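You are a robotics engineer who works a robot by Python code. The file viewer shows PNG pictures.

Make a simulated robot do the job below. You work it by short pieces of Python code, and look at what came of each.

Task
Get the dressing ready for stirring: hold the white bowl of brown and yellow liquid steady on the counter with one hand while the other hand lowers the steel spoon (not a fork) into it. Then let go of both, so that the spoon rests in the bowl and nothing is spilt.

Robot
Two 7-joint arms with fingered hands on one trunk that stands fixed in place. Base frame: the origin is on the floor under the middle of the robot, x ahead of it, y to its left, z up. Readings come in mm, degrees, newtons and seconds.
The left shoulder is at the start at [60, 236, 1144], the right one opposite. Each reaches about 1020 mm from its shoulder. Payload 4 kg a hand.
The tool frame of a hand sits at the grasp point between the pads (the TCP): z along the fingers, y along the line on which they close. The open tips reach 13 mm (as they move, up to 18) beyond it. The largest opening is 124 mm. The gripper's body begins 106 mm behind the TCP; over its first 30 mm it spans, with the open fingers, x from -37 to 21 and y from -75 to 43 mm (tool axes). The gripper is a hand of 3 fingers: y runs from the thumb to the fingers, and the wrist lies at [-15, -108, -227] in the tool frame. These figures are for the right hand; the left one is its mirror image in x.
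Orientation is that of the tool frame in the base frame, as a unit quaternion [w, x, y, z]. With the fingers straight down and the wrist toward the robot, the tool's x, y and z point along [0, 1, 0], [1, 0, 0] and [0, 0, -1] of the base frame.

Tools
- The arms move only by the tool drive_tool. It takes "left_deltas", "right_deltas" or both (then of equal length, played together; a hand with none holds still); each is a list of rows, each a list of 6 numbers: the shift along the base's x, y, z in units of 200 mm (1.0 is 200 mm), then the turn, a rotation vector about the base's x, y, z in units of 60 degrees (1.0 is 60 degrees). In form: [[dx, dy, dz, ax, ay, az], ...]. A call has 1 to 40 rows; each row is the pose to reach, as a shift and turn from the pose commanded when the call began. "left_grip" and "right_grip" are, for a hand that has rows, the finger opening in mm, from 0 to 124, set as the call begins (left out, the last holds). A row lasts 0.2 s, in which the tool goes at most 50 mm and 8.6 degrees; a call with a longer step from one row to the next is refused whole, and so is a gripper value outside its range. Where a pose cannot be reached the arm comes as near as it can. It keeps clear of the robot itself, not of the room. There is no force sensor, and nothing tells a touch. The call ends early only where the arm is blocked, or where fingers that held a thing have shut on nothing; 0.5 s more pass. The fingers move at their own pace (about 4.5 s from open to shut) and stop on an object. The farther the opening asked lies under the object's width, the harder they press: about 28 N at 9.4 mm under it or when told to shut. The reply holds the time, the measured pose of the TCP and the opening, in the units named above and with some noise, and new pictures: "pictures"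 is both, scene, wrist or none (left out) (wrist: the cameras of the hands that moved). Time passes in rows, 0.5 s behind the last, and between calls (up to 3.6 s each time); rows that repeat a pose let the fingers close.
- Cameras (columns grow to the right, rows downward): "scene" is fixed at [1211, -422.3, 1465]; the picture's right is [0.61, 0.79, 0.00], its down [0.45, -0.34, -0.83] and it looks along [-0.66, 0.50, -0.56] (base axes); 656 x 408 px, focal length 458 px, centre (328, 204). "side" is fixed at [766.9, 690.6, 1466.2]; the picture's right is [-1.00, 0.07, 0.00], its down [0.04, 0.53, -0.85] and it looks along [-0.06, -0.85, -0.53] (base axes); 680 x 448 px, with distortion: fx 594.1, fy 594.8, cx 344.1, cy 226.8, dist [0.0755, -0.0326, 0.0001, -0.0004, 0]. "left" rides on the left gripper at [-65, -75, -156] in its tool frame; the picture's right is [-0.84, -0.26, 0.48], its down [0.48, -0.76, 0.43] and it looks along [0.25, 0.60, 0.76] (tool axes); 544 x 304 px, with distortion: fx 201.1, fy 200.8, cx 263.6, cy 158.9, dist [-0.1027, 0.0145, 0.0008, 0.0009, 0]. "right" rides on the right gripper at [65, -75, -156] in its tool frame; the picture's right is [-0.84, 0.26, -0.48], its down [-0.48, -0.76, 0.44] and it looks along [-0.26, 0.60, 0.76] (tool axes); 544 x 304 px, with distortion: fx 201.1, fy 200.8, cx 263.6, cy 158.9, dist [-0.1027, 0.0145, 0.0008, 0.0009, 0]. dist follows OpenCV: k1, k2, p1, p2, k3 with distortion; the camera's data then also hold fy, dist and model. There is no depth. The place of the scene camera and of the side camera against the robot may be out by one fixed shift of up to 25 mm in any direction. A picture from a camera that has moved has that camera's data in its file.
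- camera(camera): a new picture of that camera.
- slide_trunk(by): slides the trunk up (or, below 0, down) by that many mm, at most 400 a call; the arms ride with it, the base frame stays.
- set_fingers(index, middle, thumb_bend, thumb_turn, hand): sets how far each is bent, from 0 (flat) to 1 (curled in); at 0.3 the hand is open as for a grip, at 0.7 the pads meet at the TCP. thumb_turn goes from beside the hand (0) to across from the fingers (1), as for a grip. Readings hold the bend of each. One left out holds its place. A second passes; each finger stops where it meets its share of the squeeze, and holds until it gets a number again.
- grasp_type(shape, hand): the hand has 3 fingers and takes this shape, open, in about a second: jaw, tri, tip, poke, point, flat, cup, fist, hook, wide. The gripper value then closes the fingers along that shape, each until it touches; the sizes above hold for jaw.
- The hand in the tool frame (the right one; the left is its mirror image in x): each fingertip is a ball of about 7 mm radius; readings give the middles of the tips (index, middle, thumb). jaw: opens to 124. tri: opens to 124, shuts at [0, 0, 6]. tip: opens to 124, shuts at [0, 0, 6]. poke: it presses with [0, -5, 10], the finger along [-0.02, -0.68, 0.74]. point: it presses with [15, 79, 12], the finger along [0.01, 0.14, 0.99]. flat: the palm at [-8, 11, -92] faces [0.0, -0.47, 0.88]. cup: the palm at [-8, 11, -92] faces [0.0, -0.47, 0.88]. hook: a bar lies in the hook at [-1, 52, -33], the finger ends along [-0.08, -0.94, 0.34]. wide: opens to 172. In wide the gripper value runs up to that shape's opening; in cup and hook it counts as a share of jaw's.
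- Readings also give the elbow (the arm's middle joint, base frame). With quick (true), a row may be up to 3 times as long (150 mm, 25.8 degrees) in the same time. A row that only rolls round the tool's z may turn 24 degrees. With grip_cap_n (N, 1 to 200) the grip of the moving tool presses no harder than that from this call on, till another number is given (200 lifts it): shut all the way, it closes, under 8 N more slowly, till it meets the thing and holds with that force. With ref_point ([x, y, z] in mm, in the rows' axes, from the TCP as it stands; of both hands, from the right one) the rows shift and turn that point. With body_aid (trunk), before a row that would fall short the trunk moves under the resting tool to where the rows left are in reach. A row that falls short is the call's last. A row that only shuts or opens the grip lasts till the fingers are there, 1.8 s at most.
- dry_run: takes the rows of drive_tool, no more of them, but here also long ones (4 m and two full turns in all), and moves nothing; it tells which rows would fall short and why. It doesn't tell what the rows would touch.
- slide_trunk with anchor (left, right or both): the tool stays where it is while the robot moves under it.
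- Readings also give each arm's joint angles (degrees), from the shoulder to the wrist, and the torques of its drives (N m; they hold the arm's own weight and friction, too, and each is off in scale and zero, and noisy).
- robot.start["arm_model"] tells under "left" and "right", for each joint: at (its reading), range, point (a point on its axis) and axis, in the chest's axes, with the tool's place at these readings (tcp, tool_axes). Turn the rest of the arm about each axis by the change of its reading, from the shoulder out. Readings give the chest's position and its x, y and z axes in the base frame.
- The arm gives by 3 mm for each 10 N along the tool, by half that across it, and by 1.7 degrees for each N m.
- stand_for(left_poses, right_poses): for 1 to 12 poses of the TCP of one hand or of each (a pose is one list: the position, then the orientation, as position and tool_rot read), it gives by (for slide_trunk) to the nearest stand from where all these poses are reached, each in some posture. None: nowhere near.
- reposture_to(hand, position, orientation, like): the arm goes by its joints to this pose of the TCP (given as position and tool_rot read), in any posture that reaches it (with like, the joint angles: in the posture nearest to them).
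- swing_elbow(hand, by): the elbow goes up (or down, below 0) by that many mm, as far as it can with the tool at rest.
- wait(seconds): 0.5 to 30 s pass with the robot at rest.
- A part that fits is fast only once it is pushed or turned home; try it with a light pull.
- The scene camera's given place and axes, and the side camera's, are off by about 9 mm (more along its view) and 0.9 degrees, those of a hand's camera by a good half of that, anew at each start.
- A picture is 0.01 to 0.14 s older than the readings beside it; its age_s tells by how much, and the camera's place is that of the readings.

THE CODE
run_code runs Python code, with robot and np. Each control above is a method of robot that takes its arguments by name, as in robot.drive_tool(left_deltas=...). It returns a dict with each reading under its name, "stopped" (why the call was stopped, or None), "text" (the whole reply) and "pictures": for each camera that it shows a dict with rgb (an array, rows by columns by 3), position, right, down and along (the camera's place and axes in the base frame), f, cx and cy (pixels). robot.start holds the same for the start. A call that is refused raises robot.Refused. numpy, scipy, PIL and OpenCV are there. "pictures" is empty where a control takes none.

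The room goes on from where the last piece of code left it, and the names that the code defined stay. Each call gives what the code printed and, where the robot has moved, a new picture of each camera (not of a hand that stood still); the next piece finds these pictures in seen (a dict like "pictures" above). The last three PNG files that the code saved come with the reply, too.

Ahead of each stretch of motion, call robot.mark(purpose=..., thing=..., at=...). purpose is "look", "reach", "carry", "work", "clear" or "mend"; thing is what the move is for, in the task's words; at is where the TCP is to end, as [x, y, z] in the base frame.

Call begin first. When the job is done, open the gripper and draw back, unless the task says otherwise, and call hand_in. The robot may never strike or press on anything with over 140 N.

Request:
begin()

```text
The code runs in /workdir/runs/start0.
t: 0.0
left_position: [640.2, 327.7, 1189.2]
left_tool_rot: [0.0, 0.707, 0.708, 0.0]
left_width: 123.8
left_shape: jaw
left_bend: [0.3, 0.3, 0.3, 0.98]
left_fingertips: [[-7.3, 68.9, 5.1], [9.3, 69.0, 5.0], [-0.4, -68.6, 1.9]]
left_joint angles: [1.1, 10.1, 0.5, 100.1, -28.4, 34.2, 11.1]
left_joint torques: [-4.86, -15.21, 4.07, -8.12, -0.07, -0.78, -0.02]
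left_elbow: [171.0, 367.4, 1504.8]
right_position: [618.1, -238.5, 1158.9]
right_tool_rot: [0.0, 0.707, 0.707, -0.001]
right_width: 123.8
right_shape: jaw
right_bend: [0.3, 0.3, 0.3, 0.98]
right_fingertips: [[7.5, 69.3, 5.1], [-8.6, 69.6, 5.3], [-0.2, -69.0, 2.0]]
right_joint angles: [-7.5, 10.4, 1.1, 109.2, -43.9, 31.5, 34.0]
right_joint torques: [-8.44, -12.74, 4.11, -11.84, -0.15, -0.56, 0.12]
right_elbow: [169.4, -352.6, 1510.3]
trunk travel left (down, up): [-507.0, 83.0]
chest position: [1.5, 0.6, 1144.7]
chest axes: [[1.0, -0.0002, -0.0017], [0.0002, 1.0, -0.0002], [0.0017, 0.0002, 1.0]]
at 0 s; pictures: scene, right, left, side
```

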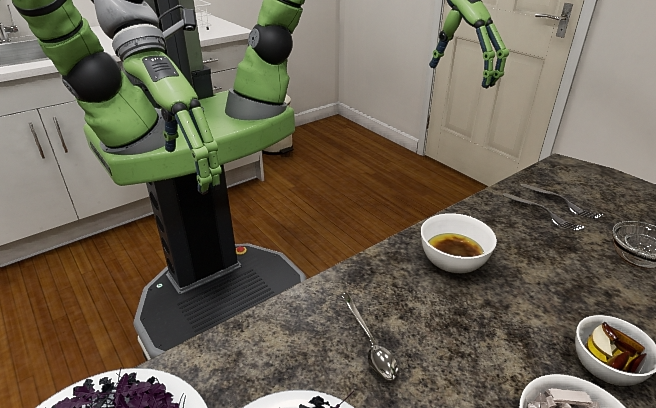

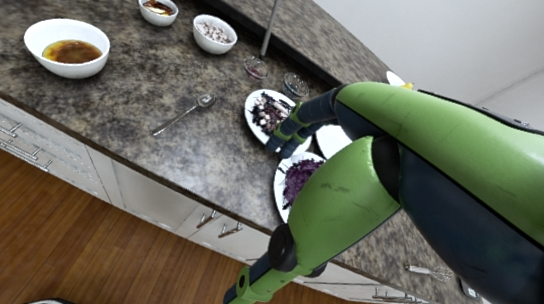

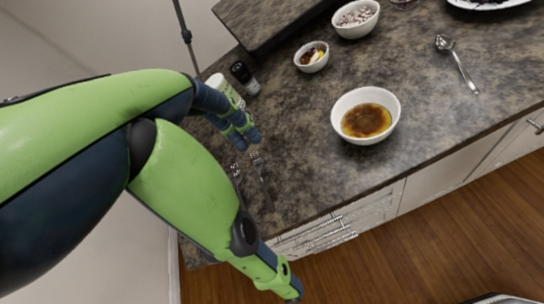

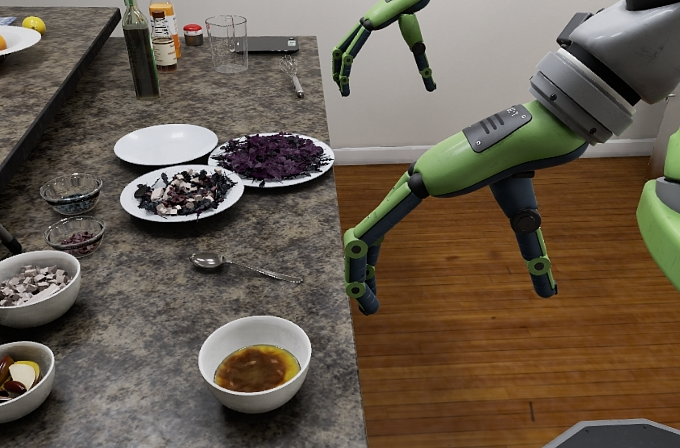

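```python
from PIL import Image
import cv2, json
S=robot.start
print(S.keys())
P=S['pictures']
for k,v in P.items():
    print(k,{a:(b if a!='rgb' else b.shape) for a,b in v.items()})
print(json.dumps(S['arm_model'],default=lambda o:o.tolist()))
def crop(p,box,name,s=5):
    im=Image.fromarray(p['rgb']).crop(box); im=im.resize((im.width*s,im.height*s),Image.BICUBIC); im.save(name)
crop(P['scene'],(320,195,520,395),'a.png',5)
crop(P['side'],(170,230,370,430),'b.png',5)
crop(P['left'],(310,10,510,170),'c.png',5)
```

```text
dict_keys(['stopped', 'text', 't', 'left_position', 'left_tool_rot', 'left_width', 'left_shape', 'left_bend', 'left_fingertips', 'left_joint angles', 'left_joint torques', 'left_elbow', 'right_position', 'right_tool_rot', 'right_width', 'right_shape', 'right_bend', 'right_fingertips', 'right_joint angles', 'right_joint torques', 'right_elbow', 'trunk travel left (down, up)', 'chest position', 'chest axes', 'pictures', 'arm_model'])
scene {'position': array([1211. , -422.3, 1465. ]), 'right': array([0.6101, 0.7923, 0.    ]), 'down': array([ 0.4455, -0.343 , -0.827 ]), 'along': array([-0.6553,  0.5045, -0.5622]), 'f': 458.1, 'cx': 328.0, 'cy': 204.0, 'age_s': 0.097, 'rgb': (408, 656, 3)}
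right {'position': array([ 543.1, -172.9, 1316. ]), 'right': array([ 0.257 , -0.8379,  0.4815]), 'down': array([-0.761 , -0.4825, -0.4335]), 'along': array([ 0.5956, -0.255 , -0.7617]), 'f': 201.1, 'cx': 263.6, 'cy': 158.9, 'fy': 200.8, 'dist': array([-0.1027,  0.0145,  0.0008,  0.0009,  0.    ]), 'model': 'radial', 'age_s': 0.045, 'rgb': (304, 544, 3)}
left {'position': array([ 567.2,  261. , 1344.6]), 'right': array([-0.2581, -0.8375, -0.4818]), 'down': array([-0.7593,  0.4841, -0.4348]), 'along': array([ 0.5973,  0.2536, -0.7608]), 'f': 201.1, 'cx': 263.6, 'cy': 158.9, 'fy': 200.8, 'dist': array([-0.1027,  0.0145,  0.0008,  0.0009,  0.    ]), 'model': 'radial', 'age_s': 0.037, 'rgb': (304, 544, 3)}
side {'position': array([ 766.9,  690.6, 1466.2]), 'right': array([-0.9972,  0.0743,  0.    ]), 'down': array([ 0.0394,  0.5289, -0.8477]), 'along': array([-0.063 , -0.8454, -0.5304]), 'f': 594.1, 'cx': 344.1, 'cy': 226.8, 'fy': 594.8, 'dist': array([ 0.0755, -0.0326,  0.0001, -0.0004,  0.    ]), 'model': 'radial', 'age_s': 0.103, 'rgb': (448, 680, 3)}
{"left": {"at": [1.11, 10.11, 0.45, 100.06, -28.38, 34.21, 11.07], "range": [[-129.0, 129.0], [-84.0, 118.0], [-147.0, 147.0], [2.0, 147.0], [-164.0, 164.0], [-115.0, 115.0], [-172.0, 172.0]], "point": [[58.3, 176.4, -161.2], [58.0, 235.4, 0.4], [78.8, 276.0, 110.6], [165.9, 368.9, 361.2], [291.0, 368.8, 357.1], [528.2, 341.4, 274.8], [570.5, 341.4, 219.0]], "axis": [[-0.0016, 0.3428, 0.9394], [-0.0187, 0.9392, -0.3427], [-0.174, -0.3406, -0.924], [-0.011, 0.9389, -0.3441], [-0.9392, 0.1085, 0.3259], [0.1535, 0.9813, 0.1158], [-0.6039, 0.0004, 0.7971]], "slides": [false, false, false, false, false, false, false], "tcp": [636.4, 326.2, 48.3], "tool_axes": [[0.0004, 1.0, -0.0002], [1.0, -0.0004, 0.0026], [0.0026, -0.0002, -1.0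]]}, "right": {"at": [-7.48, 10.4, 1.09, 109.19, -43.91, 31.55, 33.98], "range": [[-129.0, 129.0], [-84.0, 118.0], [-147.0, 147.0], [2.0, 147.0], [-164.0, 164.0], [-115.0, 115.0], [-172.0, 172.0]], "point": [[58.3, -176.7, -161.3], [58.0, -235.8, 0.4], [79.2, -273.4, 111.5], [166.7, -353.3, 366.4], [288.1, -327.7, 349.8], [505.5, -253.8, 244.4], [547.7, -253.8, 188.6]], "axis": [[0.0016, 0.3431, -0.9393], [-0.1308, 0.9313, 0.3399], [0.1774, -0.3153, 0.9323], [-0.1492, 0.9277, 0.3422], [0.8604, 0.2924, -0.4175], [-0.4455, 0.8294, -0.3373], [0.6037, 0.0001, -0.7972]], "slides": [false, false, false, false, false, false, false], "tcp": [613.6, -238.7, 17.9], "tool_axes": [[0.0002, 1.0, 0.0002], [1.0, -0.0002, 0.0023], [0.0023, 0.0002, -1.0]]}}
at 0 s; pictures: a.png, b.png, c.png
```

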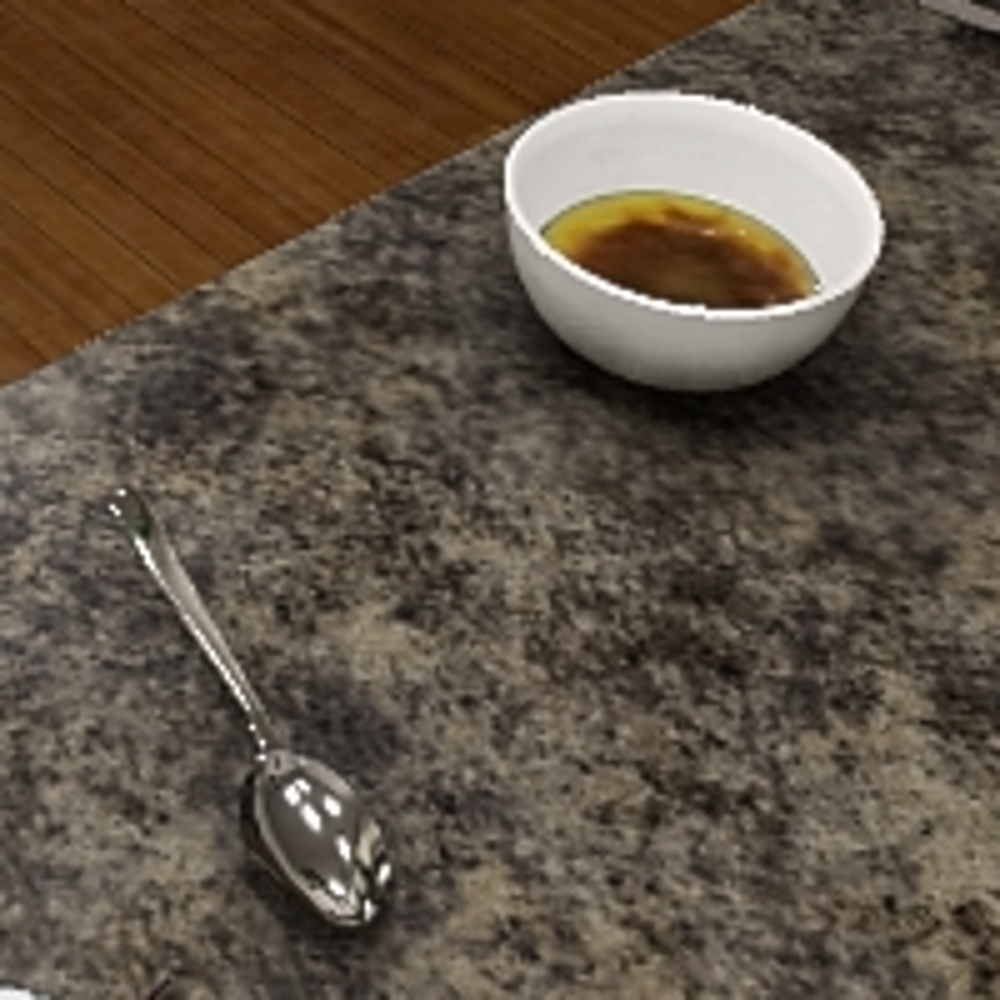

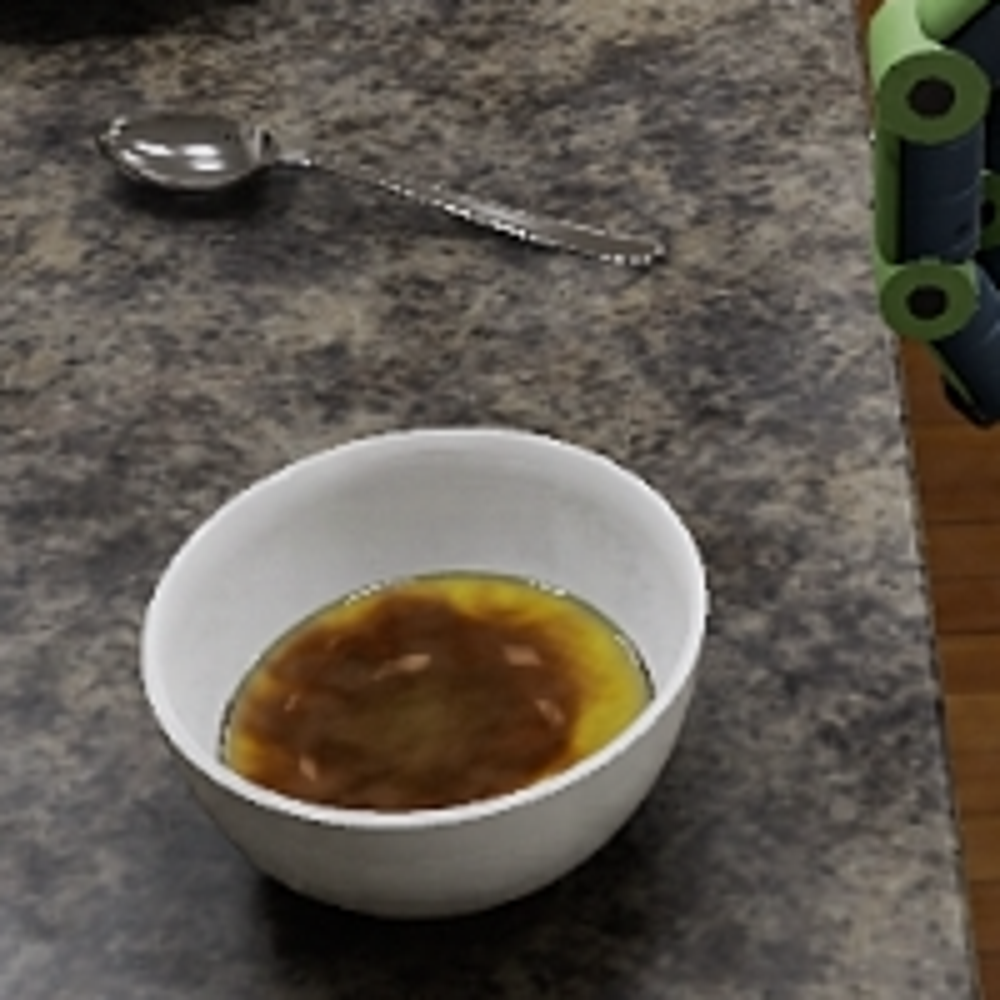

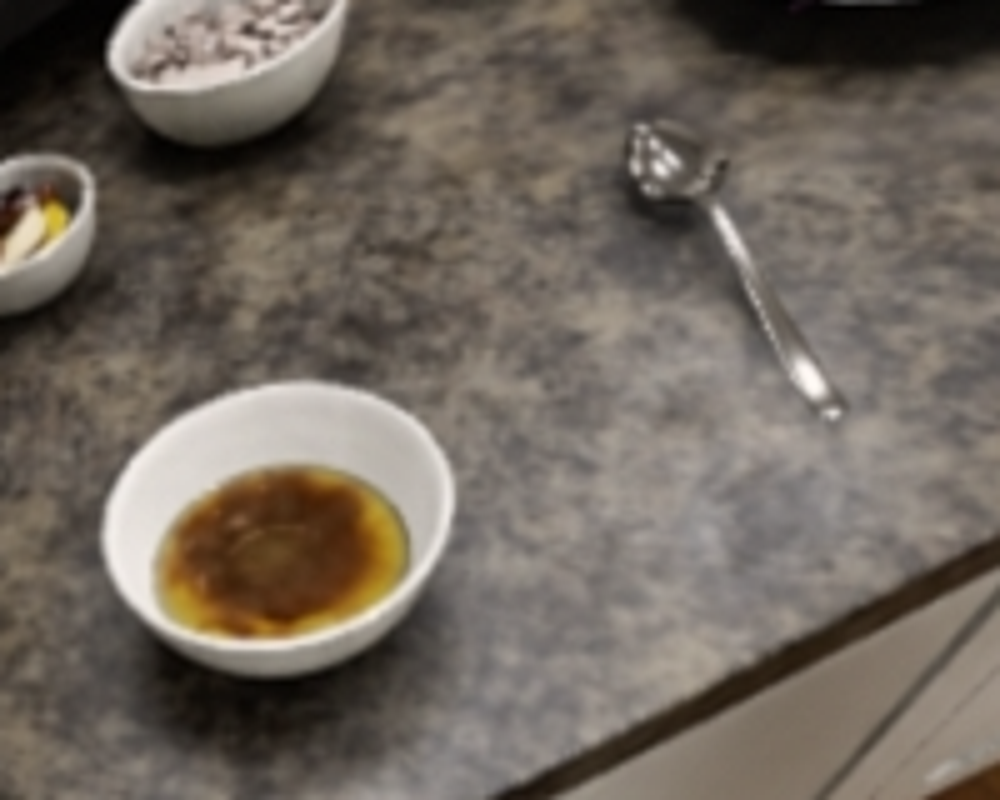

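```python
from scipy.spatial.transform import Rotation as Rot
from scipy.optimize import least_squares
def Kd(p):
    K=np.array([[p['f'],0,p['cx']],[0,p.get('fy',p['f']),p['cy']],[0,0,1.]])
    return K,np.array(p.get('dist',np.zeros(5)),float)
def Rc(p): return np.array([p['right'],p['down'],p['along']],float)
def ray(p,uv):
    K,d=Kd(p)
    n=cv2.undistortPointsIter(np.array([[uv]],float),K,d,None,None,(3,100,1e-10))[0,0]
    v=Rc(p).T@np.array([n[0],n[1],1]); return np.array(p['position'],float),v/np.linalg.norm(v)
def proj(p,X):
    X=np.atleast_2d(np.array(X,float)); K,d=Kd(p)
    Xc=(X-p['position'])@Rc(p).T
    return cv2.projectPoints(Xc,np.zeros(3),np.zeros(3),K,d)[0][:,0]
def tri(obs):
    A=np.zeros((3,3));b=np.zeros(3)
    rs=[ray(p,uv) for p,uv in obs]
    for o,v in rs:
        M=np.eye(3)-np.outer(v,v);A+=M;b+=M@o
    X=np.linalg.solve(A,b)
    return X,[round(float(np.linalg.norm(np.cross(X-o,v))),1) for o,v in rs]
def onz(p,uv,z):
    o,v=ray(p,uv); return o+v*(z-o[2])/v[2]
def avg(cam,n=6):
    ps=[robot.camera(camera=cam)['pictures'][cam] for i in range(n)]
    p=dict(ps[0]); p['rgb']=np.mean([q['rgb'] for q in ps],0).round().astype(np.uint8)
    for k in ['position','right','down','along']: p[k]=np.mean([q[k] for q in ps],0)
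    return p
A={c:avg(c) for c in ['scene','side','left','right']}
for c in A: print(c,A[c]['position'],A[c]['along'])
def grid(p,box,name,s=6,step=10,pts=None):
    from PIL import ImageDraw
    im=Image.fromarray(p['rgb']).crop(box); im=im.resize((im.width*s,im.height*s),Image.BICUBIC)
    d=ImageDraw.Draw(im)
    for x in range((box[0]//step+1)*step,box[2],step):
        X=(x-box[0]+.5)*s; d.line([(X,0),(X,8)],fill=(255,255,0)); d.text((X+2,8),str(x),fill=(255,255,0))
    for y in range((box[1]//step+1)*step,box[3],step):
        Y=(y-box[1]+.5)*s; d.line([(0,Y),(8,Y)],fill=(255,255,0)); d.text((10,Y-5),str(y),fill=(255,255,0))
    if pts is not None:
        for u,v in pts:
            X=(u-box[0]+.5)*s;Y=(v-box[1]+.5)*s; d.ellipse([X-2,Y-2,X+2,Y+2],fill=(255,0,0))
    im.save(name)
grid(A['right'],(10,0,250,160),'a.png',5)
def R_of(q): return Rot.from_quat([q[1],q[2],q[3],q[0]]).as_matrix()
def q_of(R):
    q=Rot.from_matrix(R).as_quat(); return [q[3],q[0],q[1],q[2]]
def tips(S,h): return np.array(S[h+'_position'])+np.array(S[h+'_fingertips'])@R_of(S[h+'_tool_rot']).T
T=np.vstack([tips(S,'left'),tips(S,'right')])
grid(A['scene'],(140,0,540,220),'b.png',3,20,proj(A['scene'],T))
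grid(A['side'],(300,40,600,340),'c.png',4,20,proj(A['side'],T))
print(proj(A['scene'],T),proj(A['side'],T))
```

```text
scene [1211.  -422.3 1465. ] [-0.6553  0.5045 -0.5622]
side [ 766.9  690.6 1466.2] [-0.063  -0.8454 -0.5304]
left [ 567.2  261.  1344.6] [ 0.5973  0.2536 -0.7608]
right [ 543.1 -172.9 1316. ] [ 0.5956 -0.255  -0.7617]
[[478.11137926  73.16241423]
 [483.63582205  71.38181785]
 [425.90803905  53.9308649 ]
 [202.86895283 173.12319146]
 [191.67494922 177.08823004]
 [158.80604507 136.460812  ]] [[382.5295076  279.30412081]
 [385.26355781 292.4198045 ]
 [559.25833159 273.7210116 ]
 [350.87488486  84.92122767]
 [349.8532736   81.733249  ]
 [435.98814001  78.99104732]]
at 0 s; pictures: a.png, b.png, c.png
```

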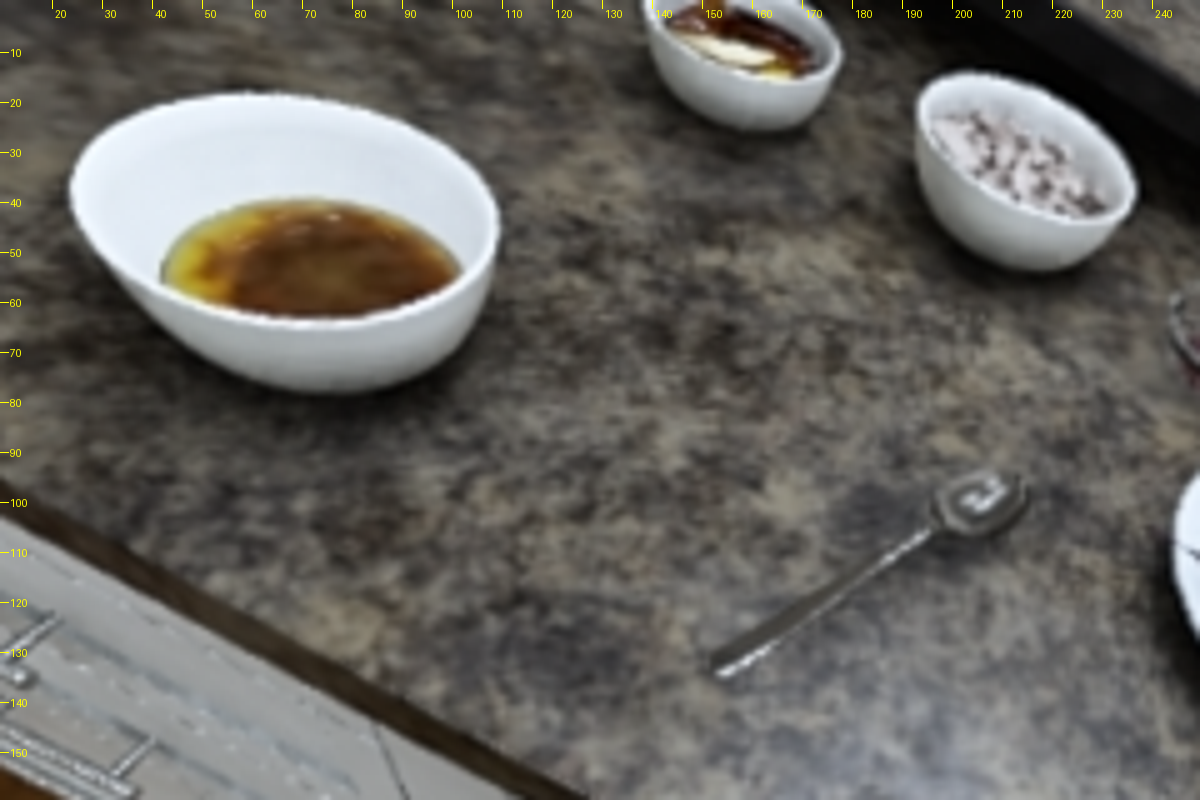

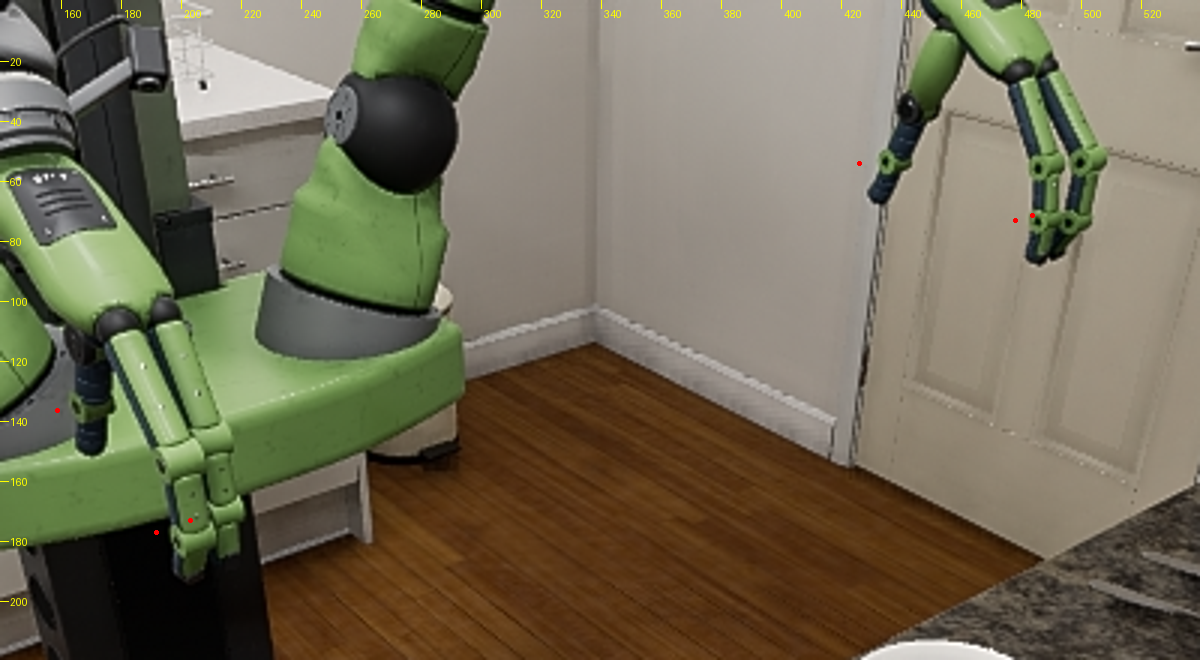

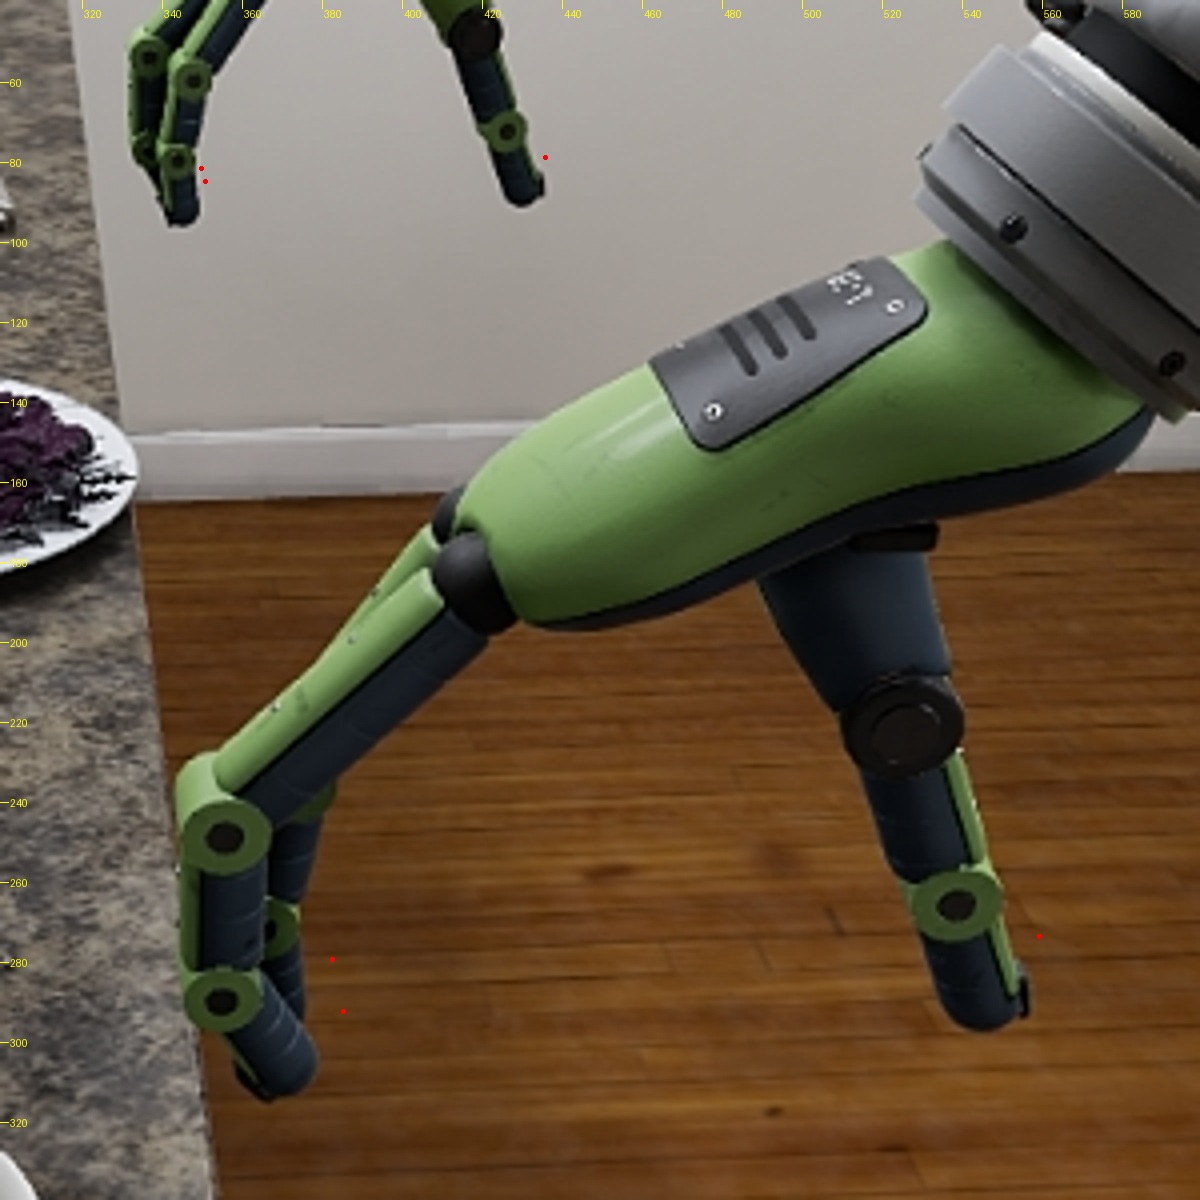

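```python
grid(A['right'],(200,90,360,304),'a.png',5,10,proj(A['right'],T[3:]))
grid(A['left'],(180,80,340,304),'b.png',5,10,proj(A['left'],T[:3]))
print(proj(A['right'],T[3:]),proj(A['left'],T[:3]))
print(tri([(A['scene'],(343.5,292.5)),(A['side'],(302.5,280)),(A['left'],(476.5,93)),(A['right'],(152.5,134))]))
print(tri([(A['left'],(476.5,93)),(A['right'],(152.5,134))]))
print(tri([(A['left'],(437,34)),(A['right'],(214.5,96))]))
def rect(p,z,x0=650,x1=1150,y0=-450,y1=600,s=1.0):
    xs=np.arange(x1,x0,-s); ys=np.arange(y1,y0,-s)
    Y,X=np.meshgrid(ys,xs)
    W=np.stack([X.ravel(),Y.ravel(),np.full(X.size,z)],1)
    uv=proj(p,W).reshape(X.shape+(2,)).astype(np.float32)
    return cv2.remap(p['rgb'],uv[...,0],uv[...,1],cv2.INTER_CUBIC)
z=tri([(A['left'],(476.5,93)),(A['right'],(152.5,134))])[0][2]
ims=[rect(A[c],z) for c in A]
Image.fromarray(np.vstack([np.hstack(ims[:2]),np.hstack(ims[2:])])).save('c.png')
```

```text
[[270.42681666 148.69490419]
 [282.13375914 155.57619891]
 [236.7021014  289.23278538]] [[255.33523395 150.61389127]
 [243.08765051 157.81102962]
 [290.15726644 292.58431291]]
(array([776.06266103, -62.5465372 , 907.83841431]), [9.5, 7.9, 19.9, 10.7])
(array([759.0847808 , -61.88039096, 937.62482652]), [4.7, 4.7])
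(array([ 933.56222696, -119.88515308,  950.81325853]), [6.9, 6.9])
at 0 s; pictures: a.png, b.png
```

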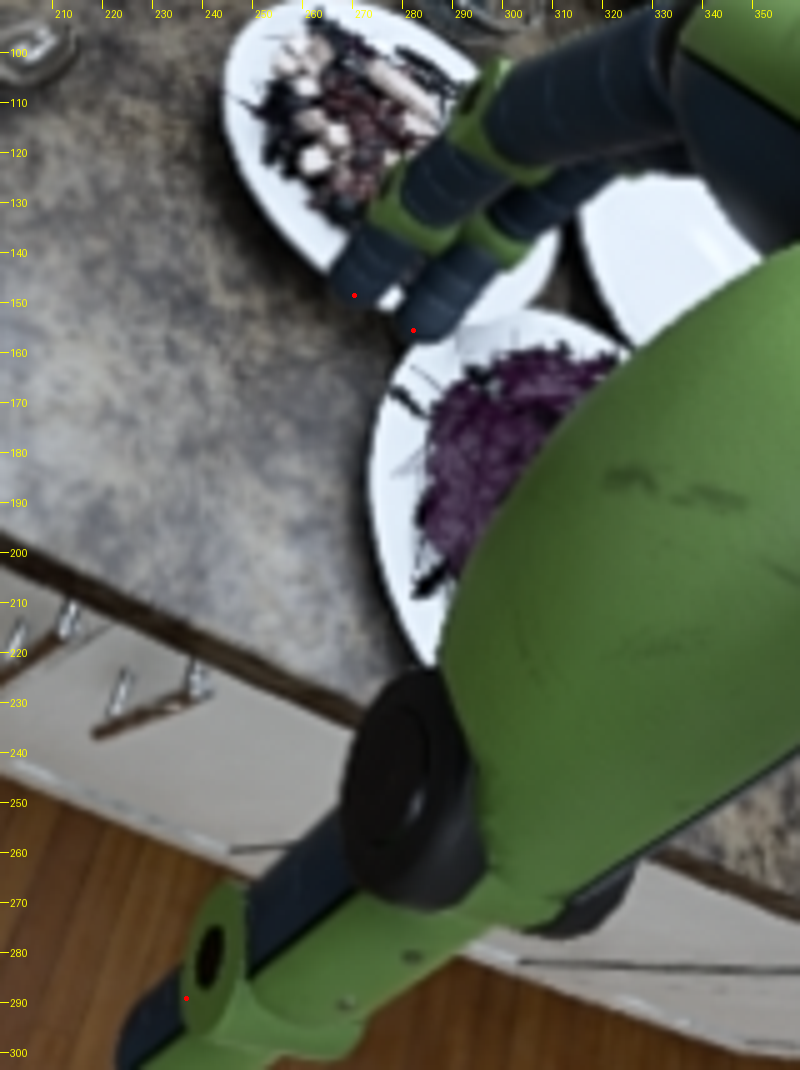

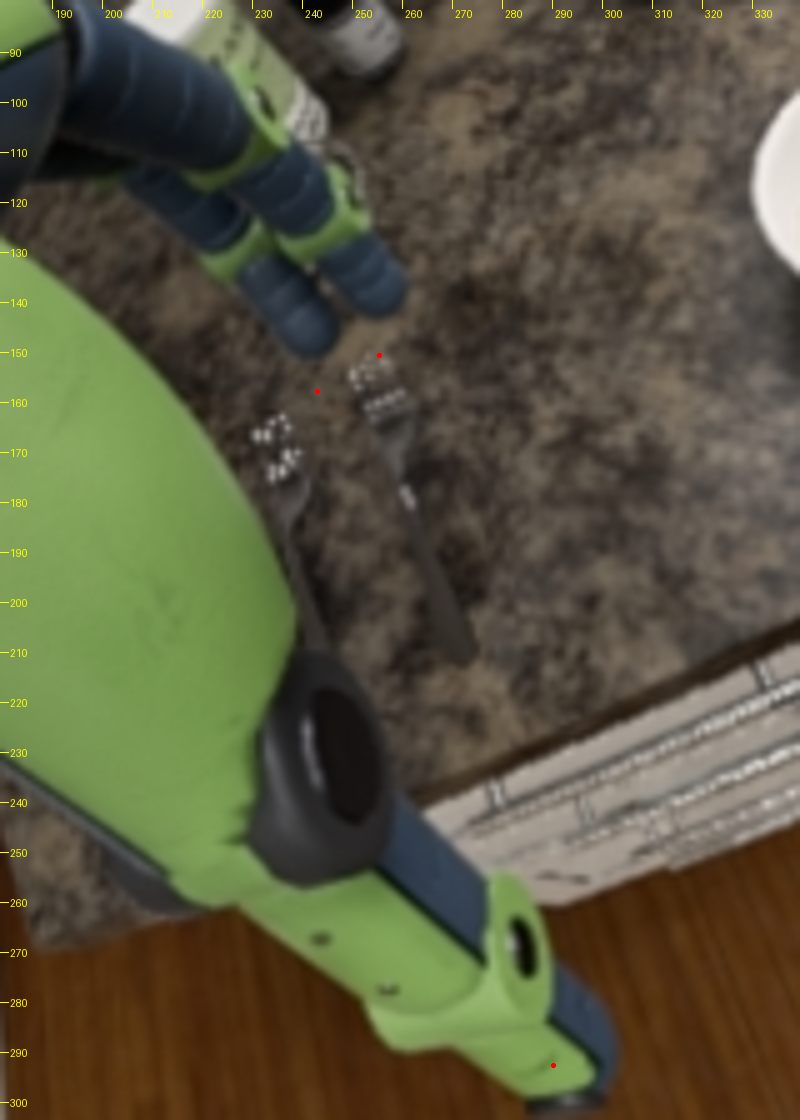

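View /workdir/runs/start0/c.png

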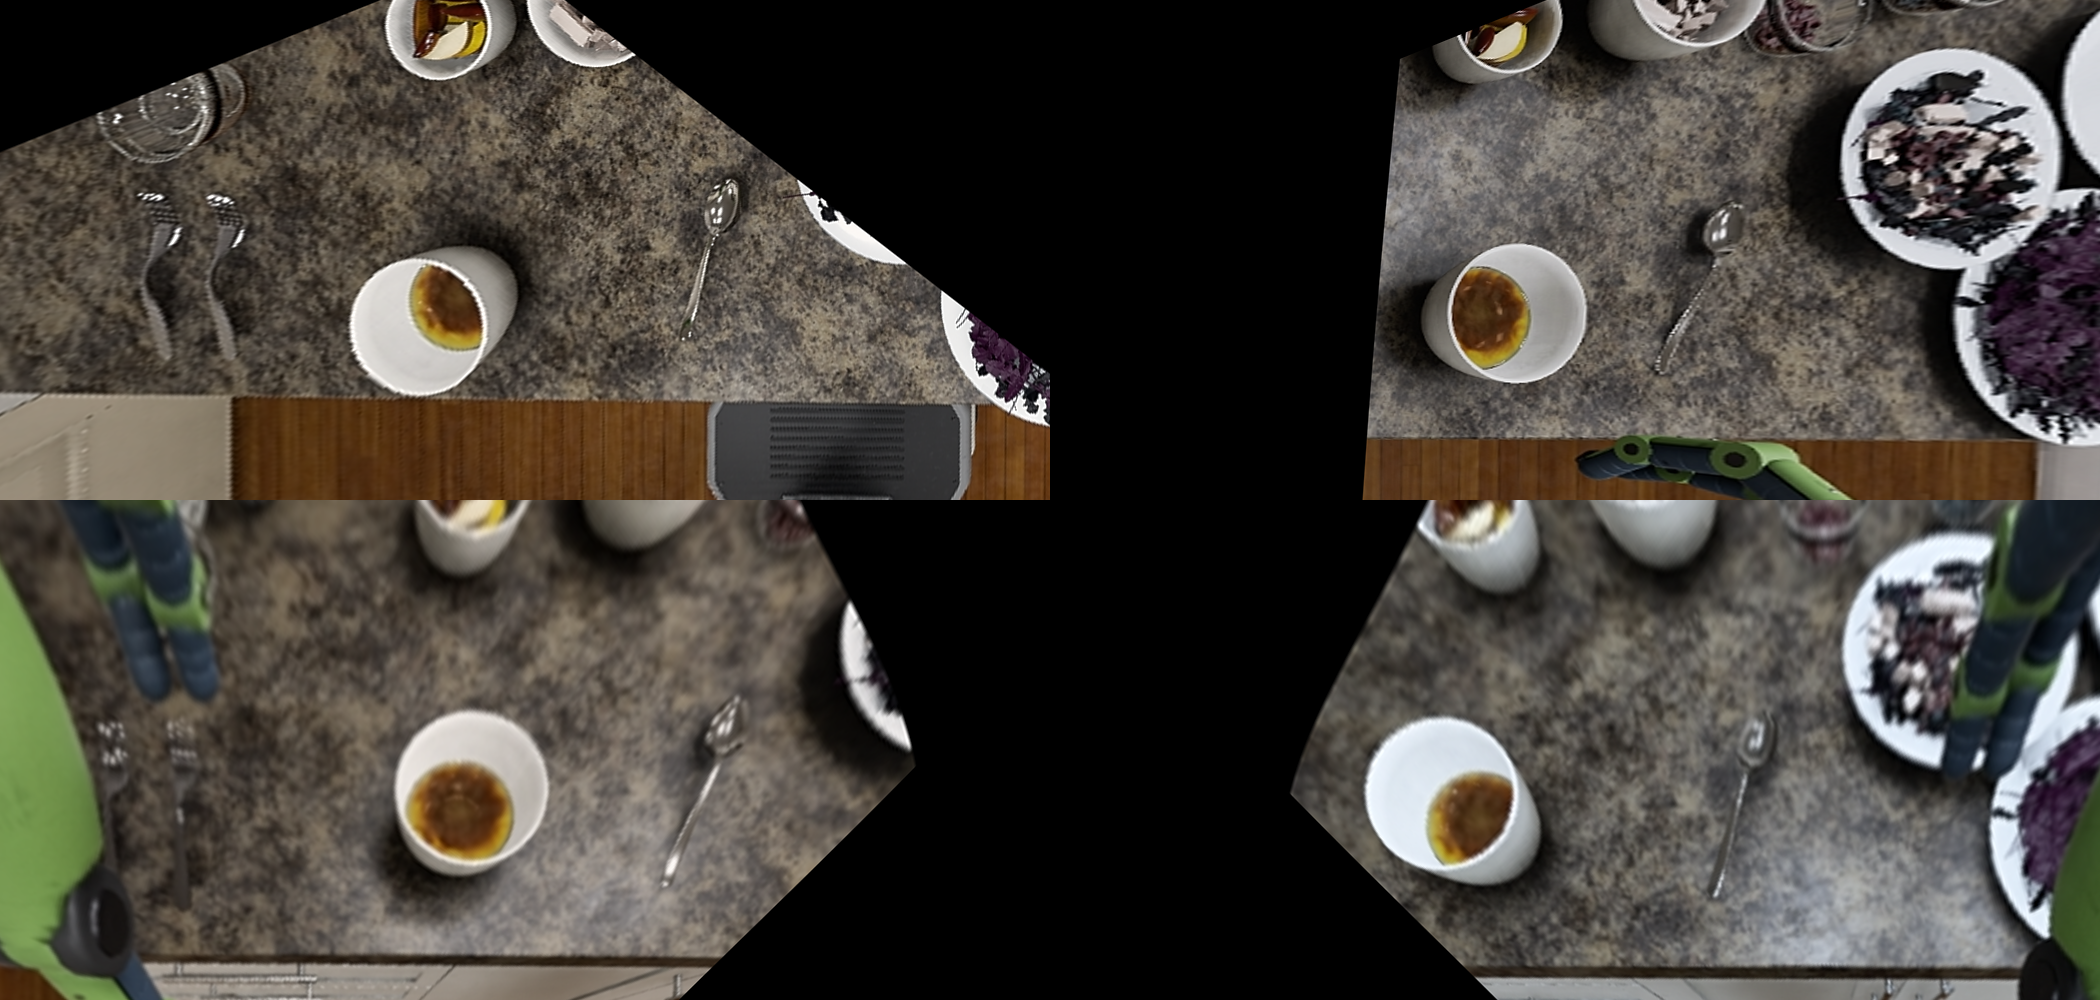

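```python
def adj(p,d):
    q=dict(p); R=Rc(p); U,_,Vt=np.linalg.svd(R); R=U@Vt
    q['position']=np.array(p['position'])+R.T@d[:3]
    R2=Rot.from_rotvec(np.radians(d[3:6])).as_matrix()@R
    q['right'],q['down'],q['along']=R2
    return q
def hp(im,s1=1.5,s2=10):
    g=cv2.cvtColor(im,cv2.COLOR_RGB2GRAY).astype(np.float32); g=np.log(g+10)
    return cv2.GaussianBlur(g,(0,0),s1)-cv2.GaussianBlur(g,(0,0),s2)
def match(pa,pb,z,w=24,sr=60,th=0.6,step=30,x0=650,x1=1150,y0=-450,y1=600):
    ra=rect(pa,z,x0,x1,y0,y1);rb=rect(pb,z,x0,x1,y0,y1);a=hp(ra);b=hp(rb);out=[]
    for r in range(w,a.shape[0]-w,step):
        for c in range(w,a.shape[1]-w,step):
            pr=ra[r-w:r+w,c-w:c+w].astype(int)
            if pr.max()>215 or (pr.sum(2)==0).any() or (pr.max(2)-pr.min(2)).max()>55: continue
            t=a[r-w:r+w,c-w:c+w]
            r0=max(0,r-w-sr);c0=max(0,c-w-sr)
            m=cv2.matchTemplate(b[r0:r+w+sr,c0:c+w+sr],t,cv2.TM_CCOEFF_NORMED)
            _,mx,_,(j,i)=cv2.minMaxLoc(m)
            if mx<th or i in(0,m.shape[0]-1) or j in (0,m.shape[1]-1): continue
            di=.5*(m[i-1,j]-m[i+1,j])/(m[i-1,j]-2*mx+m[i+1,j]);dj=.5*(m[i,j-1]-m[i,j+1])/(m[i,j-1]-2*mx+m[i,j+1])
            Xa=[x1-r,y1-c,z];Xb=[x1-(r0+i+di+w),y1-(c0+j+dj+w),z]
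            out.append((proj(pa,Xa)[0],proj(pb,Xb)[0]))
    return np.array(out)
def onzs(p,uv,z):
    K,d=Kd(p); n=cv2.undistortPointsIter(np.array(uv,float).reshape(-1,1,2),K,d,None,None,(3,50,1e-10))[:,0]
    v=np.c_[n,np.ones(len(n))]@Rc(p);o=np.array(p['position']); return o+v*((z-o[2])/v[:,2])[:,None]
names=['scene','side','left','right']
tipobs=[('side',1,(369.5,304)),('side',2,(544.5,287.8)),('side',3,(345,91.5)),('side',5,(429.8,86.5)),
('scene',2,(432.5,63.8)),('scene',0,(485.2,83.8)),('scene',1,(491.2,82.2)),('scene',5,(169.8,146.5)),('scene',4,(202.5,188.5)),
('right',3,(271.5,144.9)),('right',4,(284.7,152.1)),('left',0,(255.1,137.1)),('left',1,(241.7,145.3)),('left',2,(295.5,290)),('right',5,(229.5,299.5))]
import itertools
C=dict(A); zc=925
x=np.r_[np.zeros(24),zc,0,0,0]
for it,sr in enumerate([60,10,6]):
    M={(a,b):match(C[a],C[b],zc,sr=sr) for a,b in itertools.combinations(names,2)}
    print({k:len(v) for k,v in M.items()})
    def cams(x):
        C={n:adj(A[n],x[6*i:6*i+6]) for i,n in enumerate(names)}
        for n in names[:2]: C[n]['position']=C[n]['position']+x[25:28]
        return C
    def res(x,v=False):
        C=cams(x); r=[]
        for (a,b),m in M.items():
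            if len(m): 
                e=(onzs(C[a],m[:,0],x[24])-onzs(C[b],m[:,1],x[24]))[:,:2].ravel()
                if v: print(a,b,np.median(abs(e)))
                r.append(np.sign(e)*np.sqrt(np.log1p(e**2)))
        for n,i,uv in tipobs:
            e=proj(C[n],T[i])[0]-uv; d=np.linalg.norm(T[i]-C[n]['position'])/C[n]['f']
            if v: print(n,i,(e*d).round(1))
            r.append(e*d/(1.5 if n in names[:2] else 3))
        r.append(x[:24]/np.array([6,6,9,.7,.7,.7]*2+[3.5,3.5,5,.4,.4,.4]*2)); r.append(x[25:]/12)
        return np.concatenate(r)
    sol=least_squares(res,x); x=sol.x; zc=x[24]; C=cams(x)
    print(x.round(2))
res(x,True); print(np.sqrt(np.diag(np.linalg.inv(sol.jac.T@sol.jac))).round(2))
ims=[rect(C[c],zc,y0=-250,y1=450) for c in A]
Image.fromarray(np.vstack([np.hstack(ims[:2]),np.hstack(ims[2:])])).save('c.png')
```

```text
{('scene', 'side'): 100, ('scene', 'left'): 131, ('scene', 'right'): 117, ('side', 'left'): 86, ('side', 'right'): 111, ('left', 'right'): 187}
[ 1.7000e-01 -1.0500e+00 -4.8100e+00 -4.7000e-01  4.5000e-01  2.1000e-01
  3.1000e+00 -2.1000e-01  7.5000e-01 -1.2000e-01  3.0000e-02  3.3000e-01
  1.3200e+00  9.7500e+00  1.2990e+01  8.2000e-01  3.0000e-02  1.5000e-01
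 -3.7000e-01  3.4100e+00  1.4550e+01 -9.0000e-02 -1.0000e-02  2.4000e-01
  9.0971e+02 -8.3200e+00 -2.9900e+00  8.2600e+00]
{('scene', 'side'): 88, ('scene', 'left'): 119, ('scene', 'right'): 118, ('side', 'left'): 90, ('side', 'right'): 106, ('left', 'right'): 129}
[-3.9000e-01 -1.4300e+00 -5.1500e+00 -4.4000e-01  4.3000e-01  1.8000e-01
  2.6200e+00  3.2000e-01  4.5000e-01 -1.3000e-01 -3.0000e-02  3.3000e-01
  9.1000e-01  9.6900e+00  1.3060e+01  8.2000e-01 -0.0000e+00  1.1000e-01
 -2.0000e-01  3.6300e+00  1.4500e+01 -6.0000e-02  1.0000e-02  2.2000e-01
  9.0938e+02 -7.9800e+00 -3.1200e+00  8.3900e+00]
{('scene', 'side'): 88, ('scene', 'left'): 119, ('scene', 'right'): 120, ('side', 'left'): 89, ('side', 'right'): 105, ('left', 'right'): 128}
[-4.1000e-01 -1.4400e+00 -5.1500e+00 -4.4000e-01  4.3000e-01  1.8000e-01
  2.6100e+00  3.1000e-01  4.1000e-01 -1.2000e-01 -3.0000e-02  3.3000e-01
  9.5000e-01  9.6400e+00  1.3020e+01  8.3000e-01  0.0000e+00  1.0000e-01
 -2.2000e-01  3.6700e+00  1.4580e+01 -7.0000e-02  1.0000e-02  2.2000e-01
  9.0933e+02 -7.9600e+00 -3.1100e+00  8.4500e+00]
scene side 0.0912576914622889
scene left 0.10701393686721872
scene right 0.09800047619186358
side left 0.15833976205453837
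side right 0.09900112323961707
left right 0.165200585487014
side 1 [1.1 1. ]
side 2 [ 0.3 -0.4]
side 3 [-0.2  0.8]
side 5 [0.2 0.1]
scene 2 [0.7 0.6]
scene 0 [-0.4  0.1]
scene 1 [-1.5 -0.4]
scene 5 [-0.4  1.4]
scene 4 [0.2 0.3]
right 3 [-0.3 -0.2]
right 4 [-1.1  0.1]
left 0 [-1.2  0.8]
left 1 [-0.8  0.5]
left 2 [-3.4 -1.4]
right 5 [ 3.3 -1.2]
[4.41 4.36 4.81 0.04 0.09 0.06 4.41 4.36 4.79 0.04 0.09 0.06 0.81 0.73
 0.69 0.06 0.06 0.08 0.82 0.72 0.69 0.06 0.06 0.07 0.77 4.33 4.69 4.4 ]
at 0 s; pictures: c.png
```

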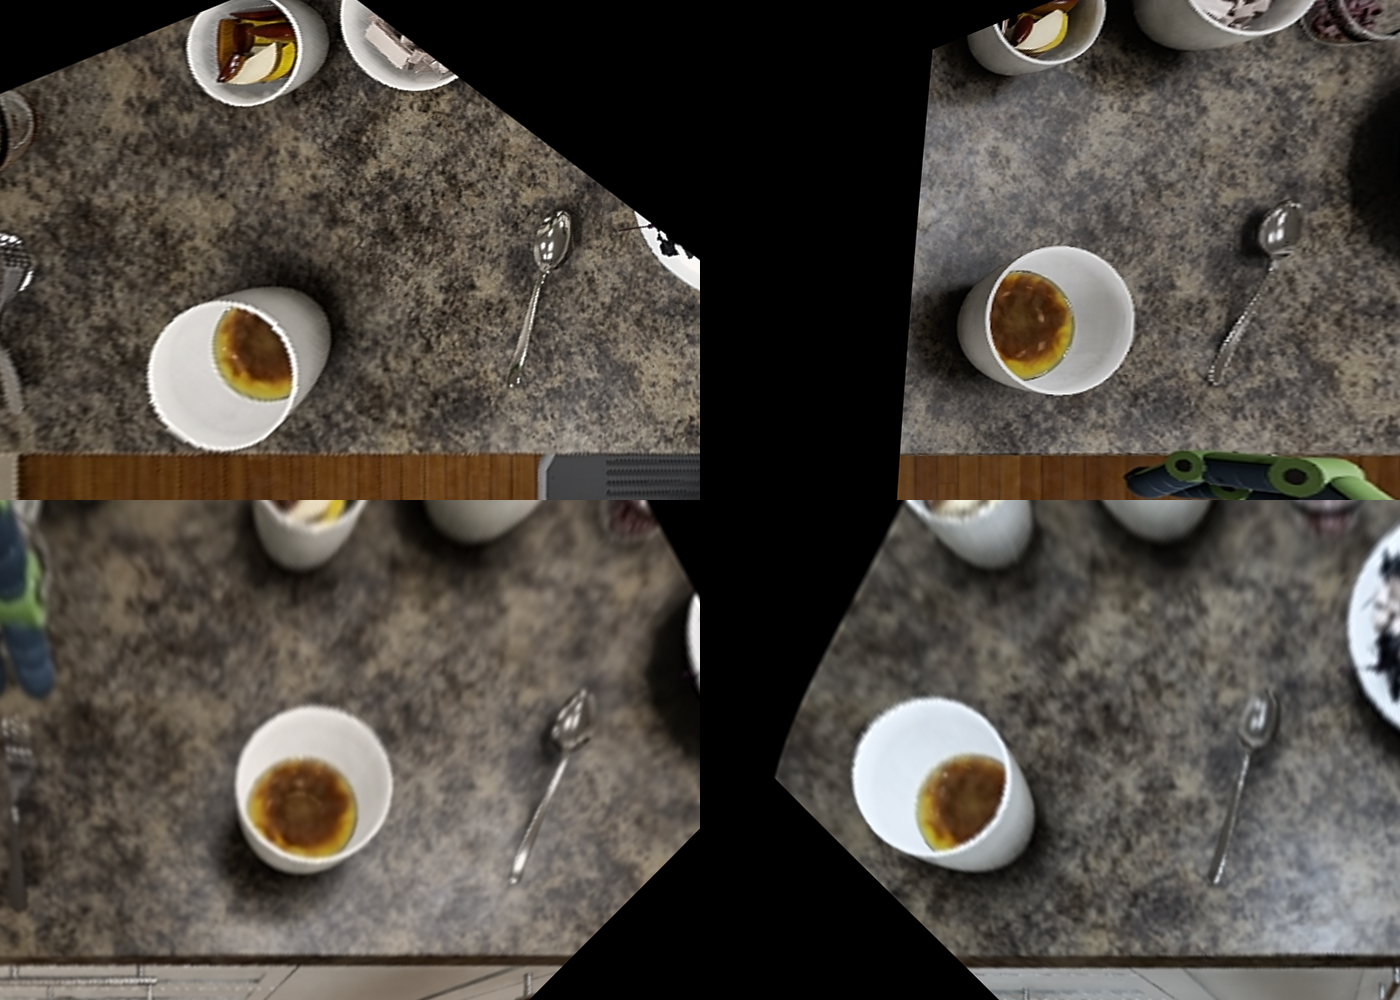

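```python
np.set_printoptions(suppress=True,precision=2,linewidth=160)
xcal=x.copy()
def cal(p,n):
    i=names.index(n); q=adj(p,xcal[6*i:6*i+6])
    if i<2: q['position']=q['position']+xcal[25:28]
    return q
def w(c,r): return np.array([1150-r,450-c,zc])
rim={'scene':(222.5,375.5,75),'side':(360,320.5,74),'left':(314,283.5,78.5),'right':(232,276.5,79.5)}
B,e=tri([(C[n],proj(C[n],w(*rim[n][:2]))[0]) for n in names]);print(B,e)
for n in names: print(n,rim[n][2]*(C[n]['position'][2]-B[2])/(C[n]['position'][2]-zc))
from scipy.ndimage import map_coordinates
# outer silhouettes and liquid outline
sil={};liq={}
for n in names:
    im=rect(C[n],zc,680,970,20,330,.5).astype(float)
    mn=im.min(2); sat=(im[...,0]-im[...,2])/(im[...,0]+1)
    m=((sat>0.5)).astype(np.uint8); m=cv2.morphologyEx(m,cv2.MORPH_OPEN,np.ones((7,7)))
    m[530:]=0
    cs=max(cv2.findContours(m,cv2.RETR_EXTERNAL,cv2.CHAIN_APPROX_NONE)[0],key=cv2.contourArea)[:,0]
    W=np.c_[970-cs[:,1]*.5,330-cs[:,0]*.5,np.full(len(cs),zc)]
    uv=proj(C[n],W); Wr=onzs(C[n],uv,B[2]); keep=np.linalg.norm(Wr[:,:2]-B[:2],axis=1)<57
    liq[n]=uv[keep]
def rl(p): return np.concatenate([np.linalg.norm(onzs(C[n],liq[n],p[2])[:,:2]-p[:2],axis=1)-p[3] for n in names])
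s=least_squares(rl,[*B[:2],940,50],loss='soft_l1');print('liquid',s.x)
ims=[rect(C[c],zc+8,750,970,-150,-40,.25) for c in A]
Image.fromarray(np.hstack(ims)).save('c.png')
th=np.linspace(0,2*np.pi,40)
circ=np.c_[B[0]+65.5*np.cos(th),B[1]+65.5*np.sin(th),np.full(40,B[2])]
grid(C['side'],(185,300,325,425),'a.png',7,10,proj(C['side'],circ))
grid(C['scene'],(410,205,510,285),'b.png',9,10,proj(C['scene'],circ))
```

```text
[821.88 155.55 971.64] [0.1, 0.5, 0.3, 0.4]
scene 66.77604157050331
side 65.83733374117006
left 66.87473342665912
right 66.92396604899409
liquid [820.74 154.84 933.99  48.71]
at 0 s; pictures: c.png, a.png, b.png
```

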